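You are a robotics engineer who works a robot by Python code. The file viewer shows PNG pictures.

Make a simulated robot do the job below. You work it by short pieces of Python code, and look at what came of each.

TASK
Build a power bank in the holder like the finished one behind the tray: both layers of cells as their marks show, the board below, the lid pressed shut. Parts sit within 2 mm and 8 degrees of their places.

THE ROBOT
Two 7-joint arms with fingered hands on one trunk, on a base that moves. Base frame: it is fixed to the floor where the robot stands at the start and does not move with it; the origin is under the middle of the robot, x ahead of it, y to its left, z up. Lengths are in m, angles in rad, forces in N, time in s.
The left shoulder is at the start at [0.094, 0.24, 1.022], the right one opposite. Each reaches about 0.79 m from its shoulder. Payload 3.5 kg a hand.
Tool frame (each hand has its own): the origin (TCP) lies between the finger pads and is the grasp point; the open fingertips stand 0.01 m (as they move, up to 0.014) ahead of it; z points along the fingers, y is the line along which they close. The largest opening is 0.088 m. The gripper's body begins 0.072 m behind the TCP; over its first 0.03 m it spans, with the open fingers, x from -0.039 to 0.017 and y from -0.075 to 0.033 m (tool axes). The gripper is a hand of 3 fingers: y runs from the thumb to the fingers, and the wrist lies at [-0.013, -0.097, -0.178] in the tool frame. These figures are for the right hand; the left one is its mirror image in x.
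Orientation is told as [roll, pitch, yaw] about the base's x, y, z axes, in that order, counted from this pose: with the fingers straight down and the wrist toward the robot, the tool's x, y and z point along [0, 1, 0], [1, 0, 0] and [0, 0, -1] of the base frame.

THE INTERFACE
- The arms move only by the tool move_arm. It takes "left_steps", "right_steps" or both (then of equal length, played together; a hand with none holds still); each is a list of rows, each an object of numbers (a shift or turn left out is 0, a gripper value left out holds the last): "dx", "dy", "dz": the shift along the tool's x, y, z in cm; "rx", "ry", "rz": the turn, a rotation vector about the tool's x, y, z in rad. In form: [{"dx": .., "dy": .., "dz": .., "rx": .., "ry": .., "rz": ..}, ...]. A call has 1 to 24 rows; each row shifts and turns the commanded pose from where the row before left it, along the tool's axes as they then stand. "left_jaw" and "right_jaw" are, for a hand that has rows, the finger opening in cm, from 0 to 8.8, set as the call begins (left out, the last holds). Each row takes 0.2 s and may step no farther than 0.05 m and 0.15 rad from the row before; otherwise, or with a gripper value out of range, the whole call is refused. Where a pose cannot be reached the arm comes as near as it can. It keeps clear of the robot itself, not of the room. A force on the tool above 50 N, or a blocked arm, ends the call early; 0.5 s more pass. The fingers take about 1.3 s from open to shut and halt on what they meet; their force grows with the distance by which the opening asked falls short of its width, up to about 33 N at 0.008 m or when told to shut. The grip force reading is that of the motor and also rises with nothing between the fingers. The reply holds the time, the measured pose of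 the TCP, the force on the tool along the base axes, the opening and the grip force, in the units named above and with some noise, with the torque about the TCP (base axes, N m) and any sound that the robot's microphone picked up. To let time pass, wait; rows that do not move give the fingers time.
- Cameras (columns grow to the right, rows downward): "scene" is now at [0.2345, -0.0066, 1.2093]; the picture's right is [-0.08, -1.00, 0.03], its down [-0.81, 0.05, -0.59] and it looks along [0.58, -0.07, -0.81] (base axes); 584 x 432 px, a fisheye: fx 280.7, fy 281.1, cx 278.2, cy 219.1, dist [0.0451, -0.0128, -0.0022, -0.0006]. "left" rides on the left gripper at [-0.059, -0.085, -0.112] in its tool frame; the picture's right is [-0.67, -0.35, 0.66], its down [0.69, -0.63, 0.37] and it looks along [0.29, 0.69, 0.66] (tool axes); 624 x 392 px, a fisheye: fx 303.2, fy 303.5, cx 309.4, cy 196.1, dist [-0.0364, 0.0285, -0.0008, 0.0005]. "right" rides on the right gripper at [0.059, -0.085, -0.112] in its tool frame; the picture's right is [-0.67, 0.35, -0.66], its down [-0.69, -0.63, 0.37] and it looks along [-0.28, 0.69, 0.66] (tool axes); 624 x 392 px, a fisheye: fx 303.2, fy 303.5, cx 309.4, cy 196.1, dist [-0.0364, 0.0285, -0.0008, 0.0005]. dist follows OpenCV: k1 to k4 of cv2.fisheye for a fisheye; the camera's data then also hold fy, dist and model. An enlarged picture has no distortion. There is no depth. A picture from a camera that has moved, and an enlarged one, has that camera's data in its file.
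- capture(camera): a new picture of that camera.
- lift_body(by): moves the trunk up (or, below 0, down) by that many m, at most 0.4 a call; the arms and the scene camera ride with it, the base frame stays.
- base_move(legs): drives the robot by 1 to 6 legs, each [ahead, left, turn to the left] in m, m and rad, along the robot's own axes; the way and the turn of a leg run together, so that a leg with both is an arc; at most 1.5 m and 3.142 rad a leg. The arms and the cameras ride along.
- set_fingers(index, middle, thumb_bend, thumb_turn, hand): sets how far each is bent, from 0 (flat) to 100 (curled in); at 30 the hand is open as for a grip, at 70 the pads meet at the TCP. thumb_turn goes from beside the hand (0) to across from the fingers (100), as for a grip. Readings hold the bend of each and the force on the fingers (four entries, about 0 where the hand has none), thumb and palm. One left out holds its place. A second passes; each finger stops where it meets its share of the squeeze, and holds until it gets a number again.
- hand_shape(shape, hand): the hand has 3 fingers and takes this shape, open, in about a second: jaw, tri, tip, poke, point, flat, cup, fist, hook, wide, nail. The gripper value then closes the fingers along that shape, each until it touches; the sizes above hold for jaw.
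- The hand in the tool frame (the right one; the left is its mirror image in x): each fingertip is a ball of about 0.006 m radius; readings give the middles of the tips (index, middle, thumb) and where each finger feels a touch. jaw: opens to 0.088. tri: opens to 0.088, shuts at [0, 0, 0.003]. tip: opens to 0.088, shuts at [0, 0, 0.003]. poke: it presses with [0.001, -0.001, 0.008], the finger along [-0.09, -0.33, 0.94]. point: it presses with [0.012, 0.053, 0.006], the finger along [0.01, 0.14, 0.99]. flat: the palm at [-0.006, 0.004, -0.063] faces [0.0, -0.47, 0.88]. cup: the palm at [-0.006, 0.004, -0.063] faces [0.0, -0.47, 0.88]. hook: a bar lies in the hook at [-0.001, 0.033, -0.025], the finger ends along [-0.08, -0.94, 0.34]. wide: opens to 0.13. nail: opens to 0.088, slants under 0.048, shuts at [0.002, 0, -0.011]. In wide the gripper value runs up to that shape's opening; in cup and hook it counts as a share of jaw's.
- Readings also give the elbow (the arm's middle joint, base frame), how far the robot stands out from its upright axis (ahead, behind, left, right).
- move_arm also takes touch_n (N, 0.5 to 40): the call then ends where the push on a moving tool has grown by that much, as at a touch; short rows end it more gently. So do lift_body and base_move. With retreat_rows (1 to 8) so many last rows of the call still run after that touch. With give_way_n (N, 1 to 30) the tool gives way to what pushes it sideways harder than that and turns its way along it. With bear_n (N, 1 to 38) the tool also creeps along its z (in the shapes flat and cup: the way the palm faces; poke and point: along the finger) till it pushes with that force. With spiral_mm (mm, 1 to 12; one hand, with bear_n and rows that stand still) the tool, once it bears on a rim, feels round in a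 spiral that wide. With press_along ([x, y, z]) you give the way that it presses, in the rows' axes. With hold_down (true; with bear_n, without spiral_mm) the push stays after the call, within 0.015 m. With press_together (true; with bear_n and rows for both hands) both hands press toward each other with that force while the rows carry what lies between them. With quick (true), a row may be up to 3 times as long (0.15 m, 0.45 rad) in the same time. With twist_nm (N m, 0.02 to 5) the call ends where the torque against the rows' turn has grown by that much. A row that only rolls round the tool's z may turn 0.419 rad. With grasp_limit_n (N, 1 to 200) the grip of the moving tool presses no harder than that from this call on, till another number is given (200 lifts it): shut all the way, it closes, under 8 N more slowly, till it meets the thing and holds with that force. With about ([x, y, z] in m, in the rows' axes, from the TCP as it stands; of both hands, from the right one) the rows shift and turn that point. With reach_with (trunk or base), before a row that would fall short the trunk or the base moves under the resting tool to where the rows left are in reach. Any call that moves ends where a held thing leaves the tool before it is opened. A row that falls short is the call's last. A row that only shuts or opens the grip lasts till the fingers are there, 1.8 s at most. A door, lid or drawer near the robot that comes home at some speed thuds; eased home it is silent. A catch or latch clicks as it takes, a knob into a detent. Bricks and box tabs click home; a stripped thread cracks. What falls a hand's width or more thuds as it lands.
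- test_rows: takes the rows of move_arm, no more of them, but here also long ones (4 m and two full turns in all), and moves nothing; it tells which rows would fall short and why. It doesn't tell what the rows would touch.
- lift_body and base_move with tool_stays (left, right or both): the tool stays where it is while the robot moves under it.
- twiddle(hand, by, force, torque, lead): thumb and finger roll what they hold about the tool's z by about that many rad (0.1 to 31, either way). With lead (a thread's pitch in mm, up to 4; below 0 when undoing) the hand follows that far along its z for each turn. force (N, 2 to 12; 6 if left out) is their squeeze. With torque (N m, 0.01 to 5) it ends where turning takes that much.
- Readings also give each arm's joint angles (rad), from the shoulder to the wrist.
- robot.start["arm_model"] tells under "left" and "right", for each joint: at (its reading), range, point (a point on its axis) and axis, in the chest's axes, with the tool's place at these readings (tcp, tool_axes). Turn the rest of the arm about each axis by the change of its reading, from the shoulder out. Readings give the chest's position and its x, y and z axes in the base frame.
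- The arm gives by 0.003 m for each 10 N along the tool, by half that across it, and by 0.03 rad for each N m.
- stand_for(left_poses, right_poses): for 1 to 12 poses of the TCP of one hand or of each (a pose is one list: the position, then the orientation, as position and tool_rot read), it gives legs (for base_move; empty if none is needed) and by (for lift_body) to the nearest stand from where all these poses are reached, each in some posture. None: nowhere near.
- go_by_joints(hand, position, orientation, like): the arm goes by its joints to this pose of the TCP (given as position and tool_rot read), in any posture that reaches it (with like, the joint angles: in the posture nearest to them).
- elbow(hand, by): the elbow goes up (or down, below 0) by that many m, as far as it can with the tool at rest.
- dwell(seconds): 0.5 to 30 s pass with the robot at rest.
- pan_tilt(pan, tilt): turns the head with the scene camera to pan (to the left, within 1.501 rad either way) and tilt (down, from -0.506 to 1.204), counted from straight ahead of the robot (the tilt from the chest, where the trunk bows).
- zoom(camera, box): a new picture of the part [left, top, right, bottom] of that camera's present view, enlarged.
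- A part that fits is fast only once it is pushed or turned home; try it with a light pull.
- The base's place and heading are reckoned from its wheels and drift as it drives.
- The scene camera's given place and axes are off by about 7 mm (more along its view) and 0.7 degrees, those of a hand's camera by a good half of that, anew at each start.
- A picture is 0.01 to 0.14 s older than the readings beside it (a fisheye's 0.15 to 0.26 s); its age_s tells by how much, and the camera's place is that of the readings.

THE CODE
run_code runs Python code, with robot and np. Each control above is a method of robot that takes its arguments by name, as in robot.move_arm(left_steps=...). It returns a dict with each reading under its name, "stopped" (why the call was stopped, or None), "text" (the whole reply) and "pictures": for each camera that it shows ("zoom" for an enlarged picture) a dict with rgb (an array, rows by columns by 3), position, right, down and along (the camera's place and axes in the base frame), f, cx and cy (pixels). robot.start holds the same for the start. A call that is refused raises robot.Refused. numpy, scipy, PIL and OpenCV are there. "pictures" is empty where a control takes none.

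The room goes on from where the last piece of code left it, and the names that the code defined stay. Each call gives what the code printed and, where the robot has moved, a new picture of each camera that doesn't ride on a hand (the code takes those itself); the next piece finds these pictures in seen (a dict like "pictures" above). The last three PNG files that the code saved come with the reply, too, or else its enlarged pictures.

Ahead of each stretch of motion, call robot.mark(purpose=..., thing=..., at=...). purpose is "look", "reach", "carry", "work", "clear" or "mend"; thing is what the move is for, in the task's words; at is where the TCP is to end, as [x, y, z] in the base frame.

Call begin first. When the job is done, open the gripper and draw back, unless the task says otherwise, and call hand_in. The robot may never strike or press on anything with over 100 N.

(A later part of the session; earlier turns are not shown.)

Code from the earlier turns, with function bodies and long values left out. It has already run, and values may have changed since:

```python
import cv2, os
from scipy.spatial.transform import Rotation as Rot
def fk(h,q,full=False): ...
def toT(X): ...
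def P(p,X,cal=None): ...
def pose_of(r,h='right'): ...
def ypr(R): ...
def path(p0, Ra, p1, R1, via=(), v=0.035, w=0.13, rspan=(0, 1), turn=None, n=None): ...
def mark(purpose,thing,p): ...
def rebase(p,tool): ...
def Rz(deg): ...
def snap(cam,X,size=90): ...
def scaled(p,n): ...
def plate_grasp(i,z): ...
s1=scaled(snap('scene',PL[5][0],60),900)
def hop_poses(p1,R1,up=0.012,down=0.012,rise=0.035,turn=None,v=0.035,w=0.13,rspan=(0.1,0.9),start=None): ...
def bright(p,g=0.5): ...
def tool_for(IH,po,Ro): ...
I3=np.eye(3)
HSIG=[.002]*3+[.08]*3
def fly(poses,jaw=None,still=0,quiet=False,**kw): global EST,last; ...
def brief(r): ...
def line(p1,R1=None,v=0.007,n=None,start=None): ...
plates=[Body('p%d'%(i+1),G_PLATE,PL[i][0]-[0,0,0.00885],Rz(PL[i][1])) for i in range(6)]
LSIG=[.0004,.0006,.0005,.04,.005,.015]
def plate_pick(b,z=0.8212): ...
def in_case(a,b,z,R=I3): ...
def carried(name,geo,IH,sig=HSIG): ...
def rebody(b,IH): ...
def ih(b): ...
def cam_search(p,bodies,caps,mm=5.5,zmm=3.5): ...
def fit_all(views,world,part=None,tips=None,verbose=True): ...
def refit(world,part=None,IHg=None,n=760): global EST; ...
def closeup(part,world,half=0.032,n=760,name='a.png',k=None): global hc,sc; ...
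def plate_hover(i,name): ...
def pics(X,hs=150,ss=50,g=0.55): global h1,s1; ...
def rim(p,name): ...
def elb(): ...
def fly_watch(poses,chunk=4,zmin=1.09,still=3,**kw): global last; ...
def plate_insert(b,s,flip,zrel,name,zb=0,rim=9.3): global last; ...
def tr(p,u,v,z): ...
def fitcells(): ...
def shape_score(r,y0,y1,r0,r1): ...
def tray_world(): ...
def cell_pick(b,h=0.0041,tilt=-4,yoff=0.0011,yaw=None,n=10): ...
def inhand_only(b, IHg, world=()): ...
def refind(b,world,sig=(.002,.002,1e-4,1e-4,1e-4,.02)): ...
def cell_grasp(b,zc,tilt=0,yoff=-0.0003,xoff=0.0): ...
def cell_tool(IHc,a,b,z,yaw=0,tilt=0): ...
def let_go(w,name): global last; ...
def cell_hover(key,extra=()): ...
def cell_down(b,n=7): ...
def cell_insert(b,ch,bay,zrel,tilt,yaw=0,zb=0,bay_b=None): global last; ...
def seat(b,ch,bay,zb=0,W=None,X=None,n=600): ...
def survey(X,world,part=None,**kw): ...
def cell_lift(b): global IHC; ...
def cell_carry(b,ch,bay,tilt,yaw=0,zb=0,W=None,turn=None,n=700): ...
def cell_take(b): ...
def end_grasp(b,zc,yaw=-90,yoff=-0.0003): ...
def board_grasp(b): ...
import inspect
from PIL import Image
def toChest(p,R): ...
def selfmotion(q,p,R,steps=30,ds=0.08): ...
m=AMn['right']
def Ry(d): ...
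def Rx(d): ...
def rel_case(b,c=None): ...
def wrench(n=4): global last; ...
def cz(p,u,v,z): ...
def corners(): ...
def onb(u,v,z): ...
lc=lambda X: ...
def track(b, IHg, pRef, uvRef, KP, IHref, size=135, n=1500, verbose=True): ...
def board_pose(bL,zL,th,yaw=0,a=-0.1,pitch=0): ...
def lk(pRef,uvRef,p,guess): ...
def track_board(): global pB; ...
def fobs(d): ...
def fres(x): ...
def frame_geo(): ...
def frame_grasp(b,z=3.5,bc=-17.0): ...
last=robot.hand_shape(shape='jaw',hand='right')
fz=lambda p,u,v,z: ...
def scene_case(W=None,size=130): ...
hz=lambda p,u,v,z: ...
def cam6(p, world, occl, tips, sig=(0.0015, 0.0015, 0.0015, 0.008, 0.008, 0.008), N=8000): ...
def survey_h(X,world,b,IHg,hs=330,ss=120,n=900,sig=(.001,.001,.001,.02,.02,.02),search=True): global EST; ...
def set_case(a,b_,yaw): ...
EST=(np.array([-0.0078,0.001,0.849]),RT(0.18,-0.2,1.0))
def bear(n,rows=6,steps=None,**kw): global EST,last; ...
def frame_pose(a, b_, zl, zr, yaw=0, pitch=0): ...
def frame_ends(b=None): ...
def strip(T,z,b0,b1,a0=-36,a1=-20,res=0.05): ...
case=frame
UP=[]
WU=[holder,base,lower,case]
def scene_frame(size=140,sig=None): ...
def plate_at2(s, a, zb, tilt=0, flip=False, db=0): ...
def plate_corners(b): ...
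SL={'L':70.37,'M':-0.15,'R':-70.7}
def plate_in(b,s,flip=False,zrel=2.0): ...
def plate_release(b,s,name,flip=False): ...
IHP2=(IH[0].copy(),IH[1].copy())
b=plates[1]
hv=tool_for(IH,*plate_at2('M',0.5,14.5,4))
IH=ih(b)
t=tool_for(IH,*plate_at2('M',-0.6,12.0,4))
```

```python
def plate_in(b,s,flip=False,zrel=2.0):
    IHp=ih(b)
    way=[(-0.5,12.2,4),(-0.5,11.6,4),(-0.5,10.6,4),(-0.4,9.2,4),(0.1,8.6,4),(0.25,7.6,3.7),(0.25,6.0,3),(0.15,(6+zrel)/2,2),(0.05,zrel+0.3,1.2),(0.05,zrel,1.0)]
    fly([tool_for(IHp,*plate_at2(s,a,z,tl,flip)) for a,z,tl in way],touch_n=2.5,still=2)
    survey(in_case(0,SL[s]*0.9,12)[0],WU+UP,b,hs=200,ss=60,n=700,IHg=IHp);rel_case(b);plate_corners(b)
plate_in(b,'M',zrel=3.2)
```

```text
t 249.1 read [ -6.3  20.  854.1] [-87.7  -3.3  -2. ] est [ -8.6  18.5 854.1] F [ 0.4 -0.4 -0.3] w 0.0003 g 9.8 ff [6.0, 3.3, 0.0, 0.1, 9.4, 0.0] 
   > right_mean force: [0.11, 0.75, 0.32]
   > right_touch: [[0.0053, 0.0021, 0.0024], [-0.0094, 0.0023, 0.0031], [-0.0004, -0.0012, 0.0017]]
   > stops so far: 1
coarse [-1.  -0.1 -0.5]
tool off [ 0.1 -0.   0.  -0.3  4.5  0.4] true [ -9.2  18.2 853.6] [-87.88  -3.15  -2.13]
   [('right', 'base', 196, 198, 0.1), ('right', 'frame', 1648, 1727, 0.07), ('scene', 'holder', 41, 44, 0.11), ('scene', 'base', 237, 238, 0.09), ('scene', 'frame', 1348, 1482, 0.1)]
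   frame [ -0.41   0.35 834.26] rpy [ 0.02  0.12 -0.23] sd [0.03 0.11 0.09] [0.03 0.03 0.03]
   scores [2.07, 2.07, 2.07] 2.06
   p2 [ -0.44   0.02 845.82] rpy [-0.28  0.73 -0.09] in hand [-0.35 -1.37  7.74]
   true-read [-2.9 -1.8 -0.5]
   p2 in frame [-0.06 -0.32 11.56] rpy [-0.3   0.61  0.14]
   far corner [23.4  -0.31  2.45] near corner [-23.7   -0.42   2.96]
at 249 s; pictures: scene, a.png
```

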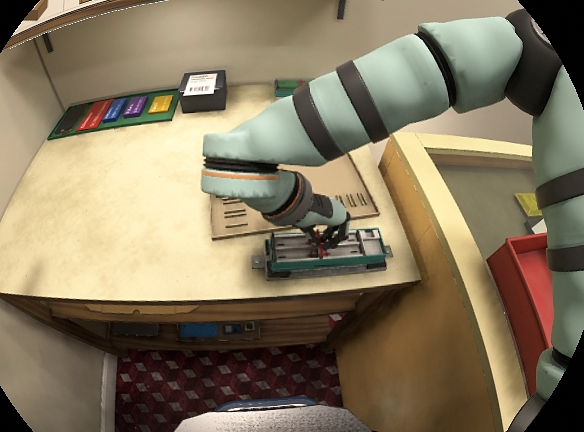

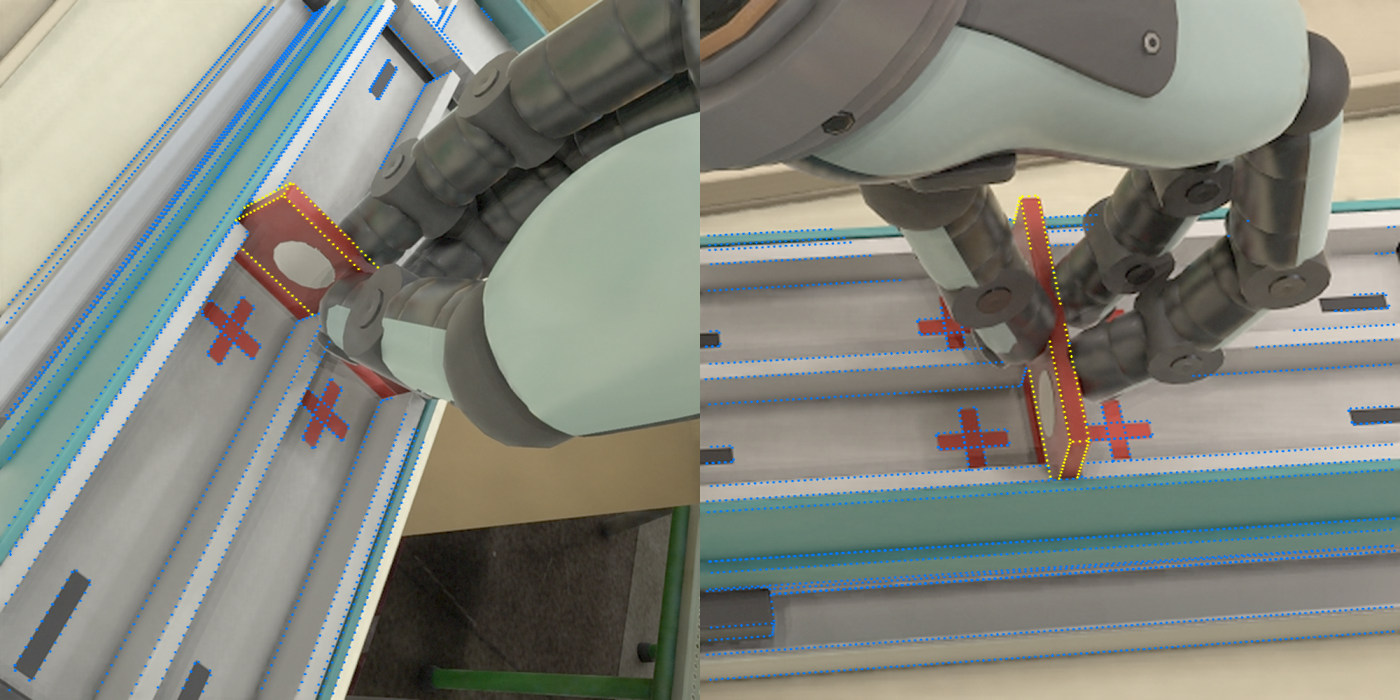

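```python
plate_release(b,'M','red contact plate')
assert abs((case.R.T@(b.p-case.p))[2]-0.00885)<0.0008
plate_hover(0,'black contact plate')
survey(plates[0].p,plates[:1]+tray_world(),None,hs=170,ss=60,n=600)
print(last['right_joint angles'],elb())
Cp_=np.array(last['chest position']);CR_=np.array(last['chest axes']).T
q=np.array(last['right_joint angles']);off=fk('right',q)[0]-toChest(*pose_of(last))[0]
def follow_min(q,poses):
    out=[]
    for p,R in poses:
        pc,Rc_=toChest(p,R)
        for k in range(20):
            pp,RR,P_,A=fk('right',q,True);e=np.r_[pc+off-pp,0.3*Rot.from_matrix(Rc_@RR.T).as_rotvec()];J=np.r_[np.cross(A,pp-P_).T,0.3*A.T]
            if np.linalg.norm(e)<1e-5:break
            q=q+np.linalg.pinv(J)@e
        out.append((q.copy(),toT(Cp_+CR_@P_[3]),toT(Cp_+CR_@P_[5])))
    return out
IHg=(np.array([-0.0008,-0.0013,0.0088]),IHP2[1])
hv=tool_for(IHg,*plate_at2('R',0,15,4,True));st=plate_grasp(0,0.821)
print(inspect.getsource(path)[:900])
ps=hop_poses(*hv,up=0.016,down=0.008,rise=0.015,start=st,turn=-1,w=0.14,rspan=(0.02,0.95));print(len(ps))
for (p_,R_),(qq,el,wr) in list(zip(ps,follow_min(q,ps)))[::2]: print(p_.round(3),ypr(R_)[0].round(0),qq.round(2),el.round(3),wr.round(3))
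```

```text
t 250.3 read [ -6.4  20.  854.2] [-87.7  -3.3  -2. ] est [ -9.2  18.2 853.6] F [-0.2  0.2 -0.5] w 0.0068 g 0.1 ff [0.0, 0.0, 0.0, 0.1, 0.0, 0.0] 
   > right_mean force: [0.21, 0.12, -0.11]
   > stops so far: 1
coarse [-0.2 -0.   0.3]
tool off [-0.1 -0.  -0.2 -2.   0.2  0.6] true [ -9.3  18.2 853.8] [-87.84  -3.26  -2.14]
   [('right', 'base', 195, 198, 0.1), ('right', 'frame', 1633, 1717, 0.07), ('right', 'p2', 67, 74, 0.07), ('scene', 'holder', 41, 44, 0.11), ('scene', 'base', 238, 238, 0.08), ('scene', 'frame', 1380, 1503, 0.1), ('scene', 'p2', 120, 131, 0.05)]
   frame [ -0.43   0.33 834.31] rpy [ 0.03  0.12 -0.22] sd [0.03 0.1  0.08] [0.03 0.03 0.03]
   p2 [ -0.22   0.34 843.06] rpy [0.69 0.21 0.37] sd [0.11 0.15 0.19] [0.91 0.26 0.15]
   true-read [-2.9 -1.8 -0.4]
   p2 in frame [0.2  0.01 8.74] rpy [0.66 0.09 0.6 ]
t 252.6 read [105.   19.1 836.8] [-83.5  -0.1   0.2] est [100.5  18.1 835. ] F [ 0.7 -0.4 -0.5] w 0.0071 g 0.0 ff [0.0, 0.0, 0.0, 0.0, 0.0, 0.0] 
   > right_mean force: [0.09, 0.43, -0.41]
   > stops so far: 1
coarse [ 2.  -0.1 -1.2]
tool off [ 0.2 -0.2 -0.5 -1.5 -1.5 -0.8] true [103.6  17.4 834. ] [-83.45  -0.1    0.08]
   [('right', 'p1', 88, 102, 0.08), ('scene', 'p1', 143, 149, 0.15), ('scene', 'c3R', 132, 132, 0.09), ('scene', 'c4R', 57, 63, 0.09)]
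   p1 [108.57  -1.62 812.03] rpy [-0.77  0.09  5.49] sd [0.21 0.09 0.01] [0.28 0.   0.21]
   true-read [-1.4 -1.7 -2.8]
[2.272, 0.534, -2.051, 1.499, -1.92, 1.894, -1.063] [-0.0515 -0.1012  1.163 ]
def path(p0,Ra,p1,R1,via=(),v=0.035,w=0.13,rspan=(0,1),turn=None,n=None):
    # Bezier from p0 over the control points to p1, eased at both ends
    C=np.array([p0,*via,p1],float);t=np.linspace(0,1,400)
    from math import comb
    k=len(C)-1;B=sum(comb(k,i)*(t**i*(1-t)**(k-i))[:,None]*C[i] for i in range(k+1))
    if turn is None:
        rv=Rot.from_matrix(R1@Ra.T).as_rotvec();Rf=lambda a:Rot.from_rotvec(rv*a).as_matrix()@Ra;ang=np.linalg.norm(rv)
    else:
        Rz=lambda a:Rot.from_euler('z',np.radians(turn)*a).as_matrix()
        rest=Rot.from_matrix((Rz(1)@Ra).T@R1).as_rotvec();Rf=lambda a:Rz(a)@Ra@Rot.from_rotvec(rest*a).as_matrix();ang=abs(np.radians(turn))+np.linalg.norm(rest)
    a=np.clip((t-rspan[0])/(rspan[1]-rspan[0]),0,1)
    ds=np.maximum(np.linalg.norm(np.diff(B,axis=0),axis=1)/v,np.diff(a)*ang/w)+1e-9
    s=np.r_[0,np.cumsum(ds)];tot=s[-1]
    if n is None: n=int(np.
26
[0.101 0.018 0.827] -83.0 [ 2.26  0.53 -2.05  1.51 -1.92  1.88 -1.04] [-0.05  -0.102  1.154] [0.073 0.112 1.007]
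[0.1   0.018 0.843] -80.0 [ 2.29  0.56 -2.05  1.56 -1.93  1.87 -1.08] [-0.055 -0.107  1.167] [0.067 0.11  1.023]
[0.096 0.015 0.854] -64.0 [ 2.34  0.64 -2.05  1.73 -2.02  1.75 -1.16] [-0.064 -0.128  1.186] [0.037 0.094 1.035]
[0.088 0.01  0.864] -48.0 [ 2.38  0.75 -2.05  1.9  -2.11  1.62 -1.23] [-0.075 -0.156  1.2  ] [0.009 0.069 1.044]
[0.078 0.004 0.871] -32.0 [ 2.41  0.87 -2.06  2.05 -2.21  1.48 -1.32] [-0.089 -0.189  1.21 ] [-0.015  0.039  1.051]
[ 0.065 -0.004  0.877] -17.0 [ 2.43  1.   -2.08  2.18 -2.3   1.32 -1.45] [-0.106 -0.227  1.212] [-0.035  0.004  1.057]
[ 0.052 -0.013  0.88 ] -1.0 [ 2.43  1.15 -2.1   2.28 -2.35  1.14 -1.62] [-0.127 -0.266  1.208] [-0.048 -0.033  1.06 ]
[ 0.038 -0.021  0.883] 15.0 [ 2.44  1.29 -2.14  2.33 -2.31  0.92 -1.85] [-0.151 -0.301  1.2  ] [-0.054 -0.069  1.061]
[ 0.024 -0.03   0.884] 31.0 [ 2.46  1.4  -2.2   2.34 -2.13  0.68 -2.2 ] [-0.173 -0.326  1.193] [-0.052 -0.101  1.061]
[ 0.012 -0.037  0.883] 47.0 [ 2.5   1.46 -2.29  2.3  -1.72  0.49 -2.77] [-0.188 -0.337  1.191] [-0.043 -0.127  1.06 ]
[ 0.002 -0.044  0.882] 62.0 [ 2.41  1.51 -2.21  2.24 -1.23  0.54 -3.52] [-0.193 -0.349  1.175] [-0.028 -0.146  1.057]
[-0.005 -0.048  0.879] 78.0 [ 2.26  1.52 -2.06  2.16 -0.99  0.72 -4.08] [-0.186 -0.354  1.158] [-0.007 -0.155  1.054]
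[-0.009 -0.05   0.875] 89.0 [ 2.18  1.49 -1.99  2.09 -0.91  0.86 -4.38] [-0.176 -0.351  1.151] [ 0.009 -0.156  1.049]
at 253 s; pictures: scene, a.png
```

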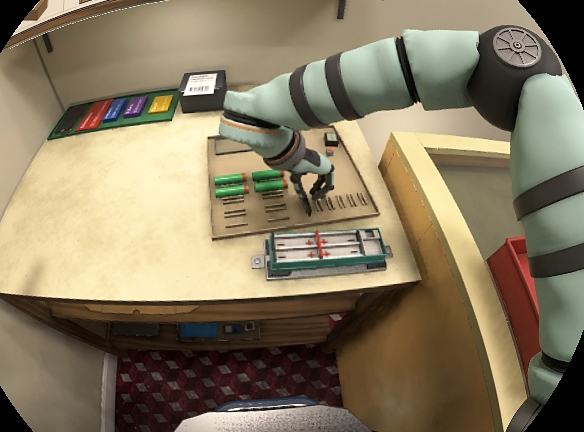

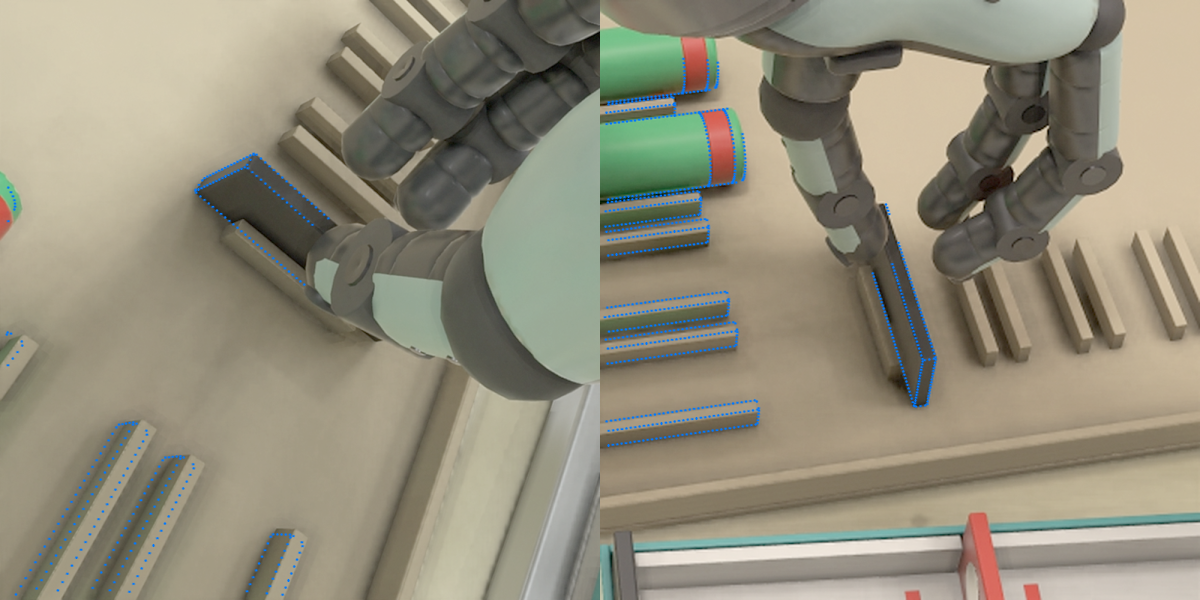

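```python
ps=hop_poses(*hv,up=0.016,down=0.008,rise=0.015,start=st,turn=-186,w=0.14,rspan=(0.02,0.95));print(len(ps))
FM=follow_min(q,ps)
for (p_,R_),(qq,el,wr) in list(zip(ps,FM))[::2]+[(ps[-1],FM[-1])]: print(p_.round(3),ypr(R_)[0].round(0),qq.round(2),el.round(3),wr.round(3))
pc,Rc_=toChest(*ps[-1])
for i,qq,el in selfmotion(FM[-1][0],pc+off,Rc_,steps=24)[::4]:
    print('  ',i,qq.round(2),'margin',round(min((qq-m['rng'][:,0]).min(),(m['rng'][:,1]-qq).min()),3),'elbow',toT(Cp_+CR_@el).round(3))
```

```text
28
[0.101 0.018 0.827] -83.0 [ 2.26  0.53 -2.05  1.51 -1.92  1.88 -1.04] [-0.05  -0.102  1.154] [0.073 0.112 1.007]
[0.1   0.018 0.843] -87.0 [ 2.28  0.53 -2.05  1.49 -1.89  1.93 -1.05] [-0.053 -0.101  1.162] [0.079 0.113 1.022]
[0.096 0.016 0.853] -103.0 [ 2.27  0.51 -2.05  1.38 -1.81  2.06 -0.98] [-0.052 -0.095  1.158] [0.101 0.113 1.032]
[0.09  0.011 0.862] -118.0 [ 2.26  0.52 -2.05  1.3  -1.74  2.18 -0.87] [-0.051 -0.097  1.155] [0.12  0.104 1.041]
[0.081 0.006 0.869] -134.0 [ 2.24  0.55 -2.03  1.26 -1.67  2.25 -0.71] [-0.049 -0.109  1.151] [0.135 0.086 1.047]
[ 0.07  -0.001  0.875] -150.0 [ 2.2   0.62 -1.98  1.26 -1.6   2.28 -0.49] [-0.047 -0.131  1.146] [0.144 0.062 1.053]
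[ 0.058 -0.009  0.879] -166.0 [ 2.15  0.72 -1.9   1.31 -1.51  2.24 -0.2 ] [-0.049 -0.162  1.139] [0.147 0.032 1.056]
[ 0.045 -0.017  0.882] 179.0 [ 2.1   0.84 -1.81  1.39 -1.4   2.14  0.13] [-0.055 -0.198  1.132] [ 0.142 -0.002  1.058]
[ 0.032 -0.025  0.883] 163.0 [ 2.04  0.96 -1.73  1.5  -1.29  1.98  0.48] [-0.066 -0.236  1.124] [ 0.131 -0.038  1.06 ]
[ 0.02  -0.032  0.884] 147.0 [ 1.99  1.09 -1.67  1.62 -1.18  1.79  0.81] [-0.084 -0.272  1.119] [ 0.113 -0.072  1.059]
[ 0.01  -0.039  0.883] 131.0 [ 1.95  1.22 -1.64  1.75 -1.1   1.57  1.12] [-0.108 -0.305  1.116] [ 0.089 -0.103  1.058]
[ 0.001 -0.044  0.881] 116.0 [ 1.92  1.34 -1.62  1.88 -1.04  1.35  1.43] [-0.134 -0.332  1.117] [ 0.061 -0.129  1.056]
[-0.005 -0.048  0.879] 100.0 [ 1.91  1.45 -1.64  2.01 -1.03  1.12  1.75] [-0.16  -0.352  1.119] [ 0.031 -0.148  1.054]
[-0.009 -0.05   0.875] 89.0 [ 1.92  1.52 -1.66  2.1  -1.07  0.96  2.  ] [-0.177 -0.363  1.121] [ 0.009 -0.156  1.049]
[-0.009 -0.05   0.867] 89.0 [ 1.9   1.51 -1.67  2.1  -1.07  0.94  1.99] [-0.175 -0.363  1.118] [ 0.009 -0.156  1.041]
   -24 [ 2.68  1.18 -2.72  2.07 -0.09  0.68  1.25] margin -0.156 elbow [-0.162 -0.276  1.238]
   -20 [ 2.61  1.27 -2.6   2.08 -0.3   0.68  1.43] margin -0.039 elbow [-0.166 -0.297  1.221]
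   -16 [ 2.52  1.34 -2.47  2.08 -0.5   0.71  1.6 ] margin 0.1 elbow [-0.168 -0.316  1.202]
   -12 [ 2.4   1.41 -2.3   2.09 -0.68  0.75  1.74] margin 0.268 elbow [-0.171 -0.332  1.181]
   -8 [ 2.25  1.46 -2.1   2.09 -0.84  0.81  1.85] margin 0.421 elbow [-0.173 -0.345  1.16 ]
   -4 [ 2.08  1.5  -1.89  2.1  -0.96  0.87  1.93] margin 0.416 elbow [-0.174 -0.355  1.139]
   0 [ 1.9   1.51 -1.67  2.1  -1.07  0.94  1.99] margin 0.413 elbow [-0.175 -0.363  1.118]
   4 [ 1.72  1.51 -1.44  2.1  -1.17  1.01  2.04] margin 0.414 elbow [-0.176 -0.369  1.098]
   8 [ 1.53  1.49 -1.22  2.1  -1.26  1.09  2.08] margin 0.417 elbow [-0.176 -0.373  1.075]
   12 [ 1.36  1.45 -0.99  2.09 -1.37  1.18  2.11] margin 0.422 elbow [-0.176 -0.376  1.05 ]
   16 [ 1.2   1.39 -0.78  2.08 -1.48  1.3   2.13] margin 0.429 elbow [-0.175 -0.376  1.021]
   20 [ 1.07  1.3  -0.59  2.08 -1.62  1.44  2.13] margin 0.437 elbow [-0.173 -0.372  0.988]
   24 [ 0.97  1.18 -0.42  2.07 -1.77  1.61  2.11] margin 0.443 elbow [-0.171 -0.362  0.952]
at 253 s; pictures: none, as the robot has not moved
```

```python
b=plates[0];b.sig=None
plate_pick(b,0.8213)
IH=IHg;b.sig=HSIG;b.half=0.032
mark('carry','black contact plate',tool_for(IH,*plate_at2('R',0,1,0,True))[0])
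hv=tool_for(IH,*plate_at2('R',-0.3,16,4,True))
ps=hop_poses(*hv,up=0.016,down=0.008,rise=0.015,start=EST,turn=-187,w=0.14,rspan=(0.02,0.95))
fly_watch(ps,chunk=7,zmin=1.10);print(last['right_joint angles'])
survey(in_case(0,SL['R'],12)[0],WU+UP,b,hs=200,ss=60,n=760,IHg=IH);rel_case(b);plate_corners(b)
```

```text
t 253.7 read [100.3  20.7 821.7] [-83.5  -0.1   0.2] est [100.7  18.  821.3] F [ 0.5 -0.1 -0.3] w 0.0071 g 0.1 ff [0.0, 0.1, 0.0, 0.0, 0.0, 0.0] 
   > stops so far: 1
t 254.8 read [100.3  20.5 821.8] [-83.5  -0.1   0.2] est [100.7  18.  821.3] F [ 0.7 -1.5  0.1] w 0.0011 g 9.3 ff [5.8, 4.2, 0.0, 0.1, 9.5, 0.1] 
   > right_mean force: [-0.03, -0.36, 0.05]
   > right_touch: [[0.0047, 0.0017, 0.0032], [-0.0089, 0.0018, 0.003], [-0.0005, -0.0016, 0.0023]]
   > stops so far: 1
   tips [[0.0051, 0.006, 0.0025], [-0.0091, 0.0059, 0.0031], [0.0001, -0.0055, 0.0021]]
   elbow [-0.05  -0.101  1.154]
   elbow [-0.05  -0.18   1.135]
   elbow [-0.112 -0.306  1.114]
t 263.0 read [ -8.7 -48.6 870. ] [89.2 -2.8  3.2] est [ -9.1 -50.3 868. ] F [-0.2  0.3  0.4] w 0.0 g 9.7 ff [5.2, 3.9, 0.0, 0.1, 9.0, 0.0] 
   > right_mean force: [0.34, 0.2, 0.03]
   > right_touch: [[0.0048, 0.0017, 0.0026], [-0.0086, 0.0007, 0.0036], [-0.0005, -0.0018, 0.0023]]
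   > stops so far: 1
   elbow [-0.176 -0.366  1.111]
[1.847, 1.52, -1.583, 2.105, -1.1, 0.96, 2.012]
coarse [-0.6  2.6  1.6]
tool off [-0.3 -0.1  0.1  4.  -1.6  0.7] true [-10.7 -47.8 869.9] [89.06 -2.67  3.18]
   [('right', 'holder', 275, 303, 0.11), ('right', 'base', 408, 459, 0.26), ('right', 'frame', 1859, 2029, 0.08), ('scene', 'holder', 107, 130, 0.12), ('scene', 'base', 291, 310, 0.06), ('scene', 'frame', 1312, 1431, 0.09)]
   frame [ -0.47   0.42 834.24] rpy [ 0.04  0.14 -0.16] sd [0.04 0.03 0.08] [0.03 0.03 0.02]
   scores [2.13, 2.13, 2.13] 2.01
   p1 [ -3.23 -68.54 862.11] rpy [ -0.08  -2.93 175.28] in hand [ 0.54 -2.02  7.77]
   true-read [-2.1  0.8 -0.1]
   p1 in frame [ -2.64 -68.95  27.9 ] rpy [ -0.05  -2.79 175.44]
   far corner [ 20.38 -70.78  17.92] near corner [-26.52 -67.04  20.21]
at 263 s; pictures: scene, a.png
```

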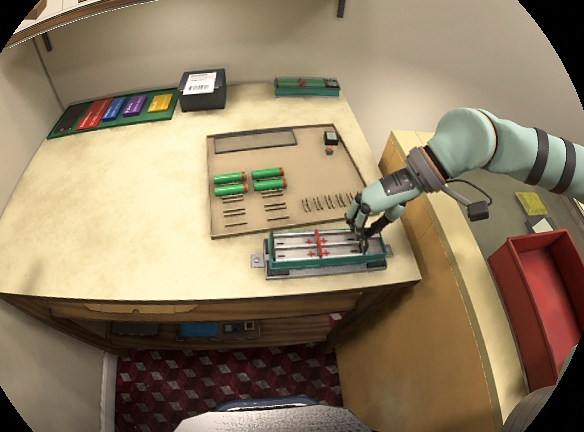

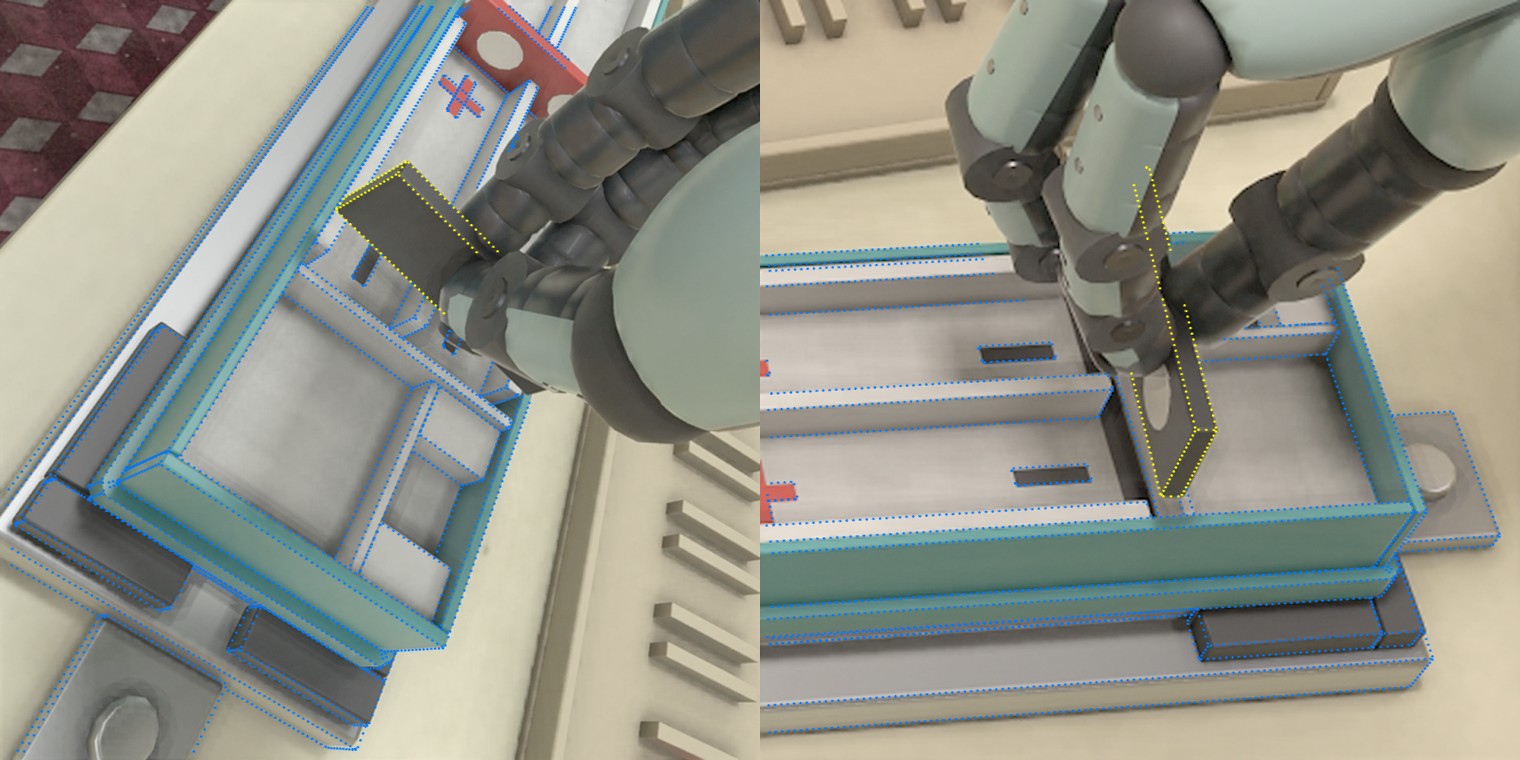

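```python
IH=ih(b)
t=tool_for(IH,*plate_at2('R',-0.6,12.3,4,True))
fly(line(*t,n=4),still=3,touch_n=2.5)
survey(in_case(0,SL['R'],12)[0],WU+UP,b,hs=200,ss=60,n=700,IHg=IH);rel_case(b);plate_corners(b)
```

```text
t 264.5 read [ -5.5 -49.3 863. ] [93.3 -2.9  4.1] est [ -8.  -49.5 863.1] F [-0.3  0.9 -0.7] w 0.0 g 10.1 ff [5.1, 3.8, 0.1, 0.0, 9.0, 0.0] 
   > right_mean force: [-0.06, -0.38, -0.19]
   > right_touch: [[0.0054, 0.0019, 0.0023], [-0.0072, 0.0004, 0.0032], [-0.0008, -0.0022, 0.0029]]
   > stops so far: 1
coarse [-0.3  1.2  0.8]
tool off [-0.2 -0.1  0.1  1.5 -1.8 -5.4] true [ -8.3 -48.5 863.5] [93.26 -2.77  4.29]
   [('right', 'holder', 258, 280, 0.12), ('right', 'base', 363, 406, 0.15), ('right', 'frame', 1829, 1996, 0.08), ('scene', 'holder', 112, 130, 0.12), ('scene', 'base', 291, 310, 0.06), ('scene', 'frame', 1312, 1421, 0.09)]
   frame [ -0.39   0.41 834.14] rpy [ 0.04  0.14 -0.17] sd [0.04 0.03 0.08] [0.03 0.03 0.02]
   scores [2.03, 2.03, 2.03] 2.05
   p1 [ -0.68 -69.02 855.16] rpy [ -0.94  -3.01 176.07] in hand [ 0.33 -1.79  8.35]
   true-read [-2.8  0.8  0.5]
   p1 in frame [ -0.14 -69.42  21.08] rpy [ -0.91  -2.86 176.23]
   far corner [ 22.9  -70.79  11.06] near corner [-24.04 -67.7   13.41]
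at 265 s; pictures: scene, a.png
```

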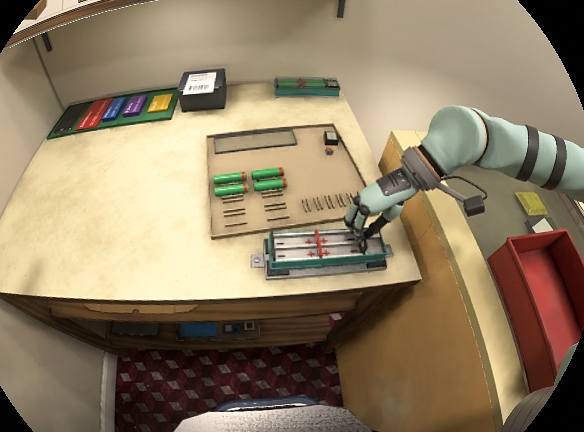

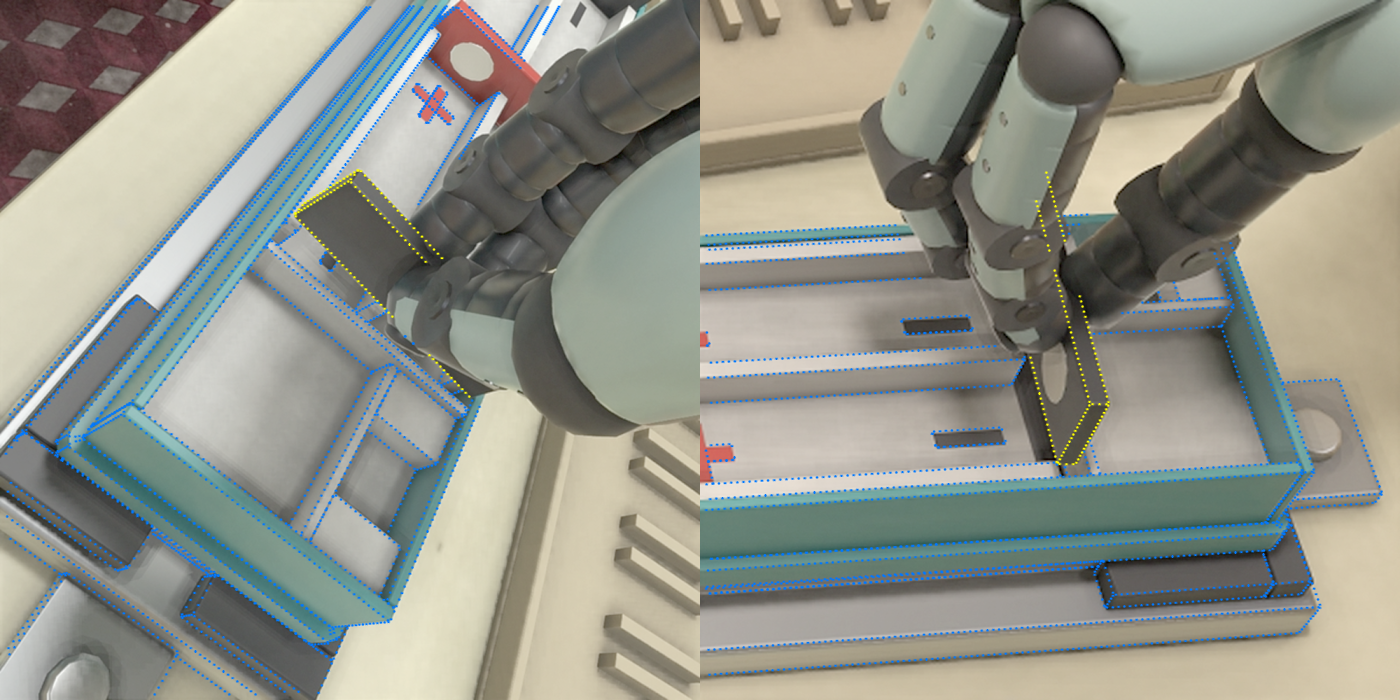

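```python
ph=rebase(bright(scaled(snap('right',b.p,125),1000),0.5),EST)
psn=bright(scaled(snap('scene',b.p,24),1000),0.5);psn['adj']=s1['adj']
ims=[]
for p_ in(ph,psn):
    im=p_['rgb'].copy()
    for a in(-23.55,23.55):
        for y in(-1.5,1.5):
            for z in(-8.85,8.85):
                qq=P(p_,b.p+b.R@np.array([a,y,z])/1e3);cv2.circle(im,(int(qq[0]),int(qq[1])),2,(255,255,0),-1)
    ims.append(im)
Image.fromarray(np.concatenate(ims,1)).save('a.png');print(last['right_fingertips'])
```

```text
[[0.0042, 0.0062, 0.0031], [-0.0083, 0.0037, 0.0033], [0.0001, -0.0055, 0.0021]]
at 265 s; pictures: a.png
```

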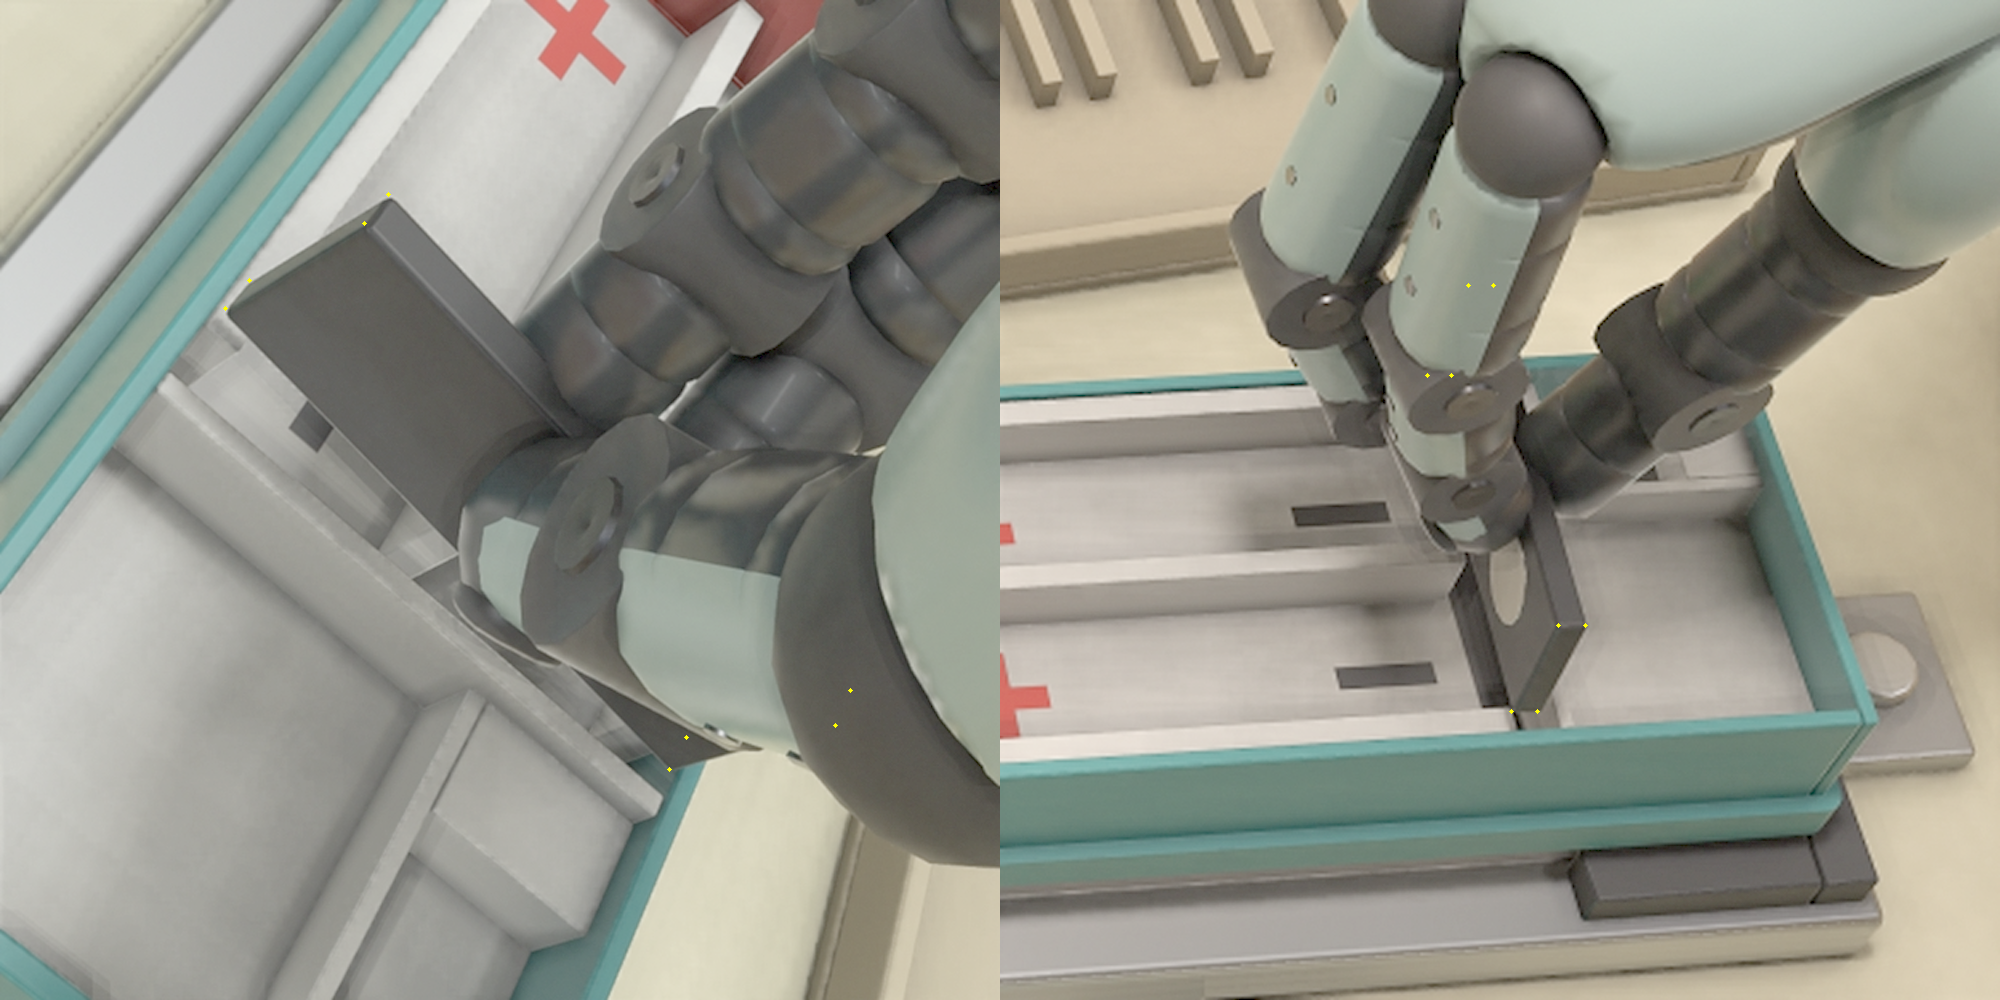

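```python
IH=ih(b)
t=tool_for(IH,*plate_at2('R',-0.6,12.0,4,True))
fly(line(*t,n=3),still=3,touch_n=2.5);print(last['right_fingertips'])
survey(in_case(0,SL['R'],12)[0],WU+UP,b,hs=200,ss=60,n=700,IHg=IH);rel_case(b);plate_corners(b)
```

```text
t 265.9 read [ -6.9 -50.9 863.2] [97.3 -2.1  5.4] est [ -8.  -49.6 863.3] F [-0.1 -0.4  0.1] w 0.0 g 10.0 ff [5.5, 3.5, 0.0, 0.0, 9.0, 0.0] 
   > right_mean force: [-0.01, -0.12, 0.21]
   > right_touch: [[0.0049, 0.002, 0.0031], [-0.0089, 0.001, 0.0037], [-0.0009, -0.0013, 0.0017]]
   > stops so far: 1
[[0.0042, 0.0062, 0.0031], [-0.0105, 0.0052, 0.0031], [0.0001, -0.0055, 0.0021]]
coarse [0.8 0.  0.7]
tool off [ 0.1  0.2 -0.2 -3.9  2.4  4.7] true [ -7.8 -49.9 863.6] [97.29 -1.8   5.68]
   [('right', 'holder', 186, 276, 0.15), ('right', 'base', 404, 425, 0.07), ('right', 'frame', 1732, 1890, 0.11), ('scene', 'holder', 110, 130, 0.11), ('scene', 'base', 293, 306, 0.06), ('scene', 'frame', 1292, 1386, 0.08)]
   frame [ -0.47   0.36 834.24] rpy [ 0.05  0.16 -0.14] sd [0.04 0.03 0.07] [0.03 0.03 0.02]
   scores [2.07, 2.07, 2.07] 2.15
   p1 [  0.25 -70.35 855.19] rpy [   0.5    -3.61 -178.61] in hand [-0.28 -1.49  8.39]
   true-read [-0.9  1.   0.4]
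   p1 in frame [  0.84 -70.7   21.01] rpy [   0.55   -3.45 -178.47]
   far corner [ 23.81 -70.17  10.76] near corner [-23.19 -71.42  13.59]
at 266 s; pictures: scene, a.png
```

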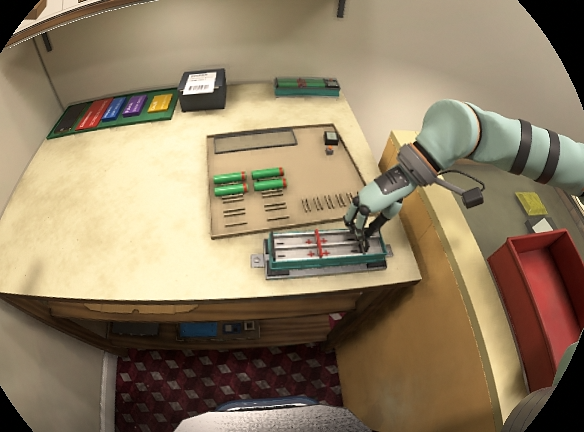

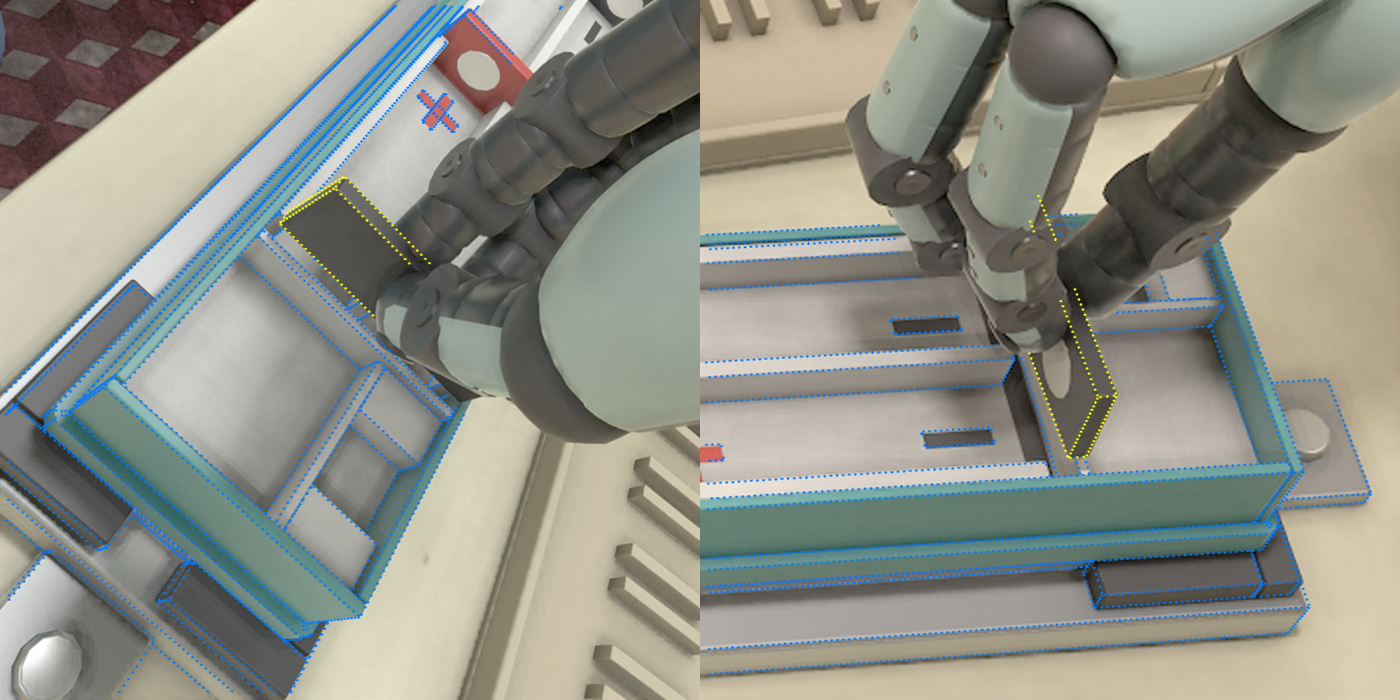

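```python
plate_in(b,'R',True,zrel=2.8);print(last['right_fingertips'])
```

```text
t 268.5 read [ -7.6 -50.6 853.5] [95.9 -2.3  3.1] est [ -8.8 -50.  854.3] F [ 0.5 -0.1 -0.4] w 0.0 g 10.1 ff [5.6, 3.6, 0.0, 0.0, 9.1, 0.0] 
   > right_mean force: [-0.38, 0.43, -0.01]
   > right_touch: [[0.005, 0.002, 0.0037], [-0.0102, 0.001, 0.0033], [-0.001, -0.0023, 0.0019]]
   > stops so far: 1
coarse [ 0.4 -0.  -1.1]
tool off [-0.1 -0.1  0.4  3.6 -2.4 -1.4] true [ -8.7 -50.1 853.2] [95.75 -2.31  3.03]
   [('right', 'holder', 123, 147, 0.13), ('right', 'base', 301, 314, 0.12), ('right', 'frame', 1700, 1840, 0.08), ('scene', 'holder', 107, 130, 0.12), ('scene', 'base', 279, 297, 0.06), ('scene', 'frame', 1379, 1493, 0.08)]
   frame [ -0.41   0.36 834.23] rpy [ 0.05  0.16 -0.17] sd [0.04 0.04 0.08] [0.03 0.03 0.02]
   scores [1.94, 1.95, 1.95] 1.92
   p1 [ -0.27 -70.41 844.89] rpy [ -0.43  -1.64 179.73] in hand [-0.33 -1.51  8.3 ]
   true-read [-1.2  0.4 -0.3]
   p1 in frame [  0.32 -70.76  10.72] rpy [ -0.38  -1.48 179.9 ]
   far corner [ 23.63 -70.74   1.26] near corner [-23.45 -70.66   2.48]
[[0.0042, 0.0062, 0.0031], [-0.0105, 0.0052, 0.0031], [-0.0006, -0.0057, 0.0028]]
at 269 s; pictures: scene, a.png
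```

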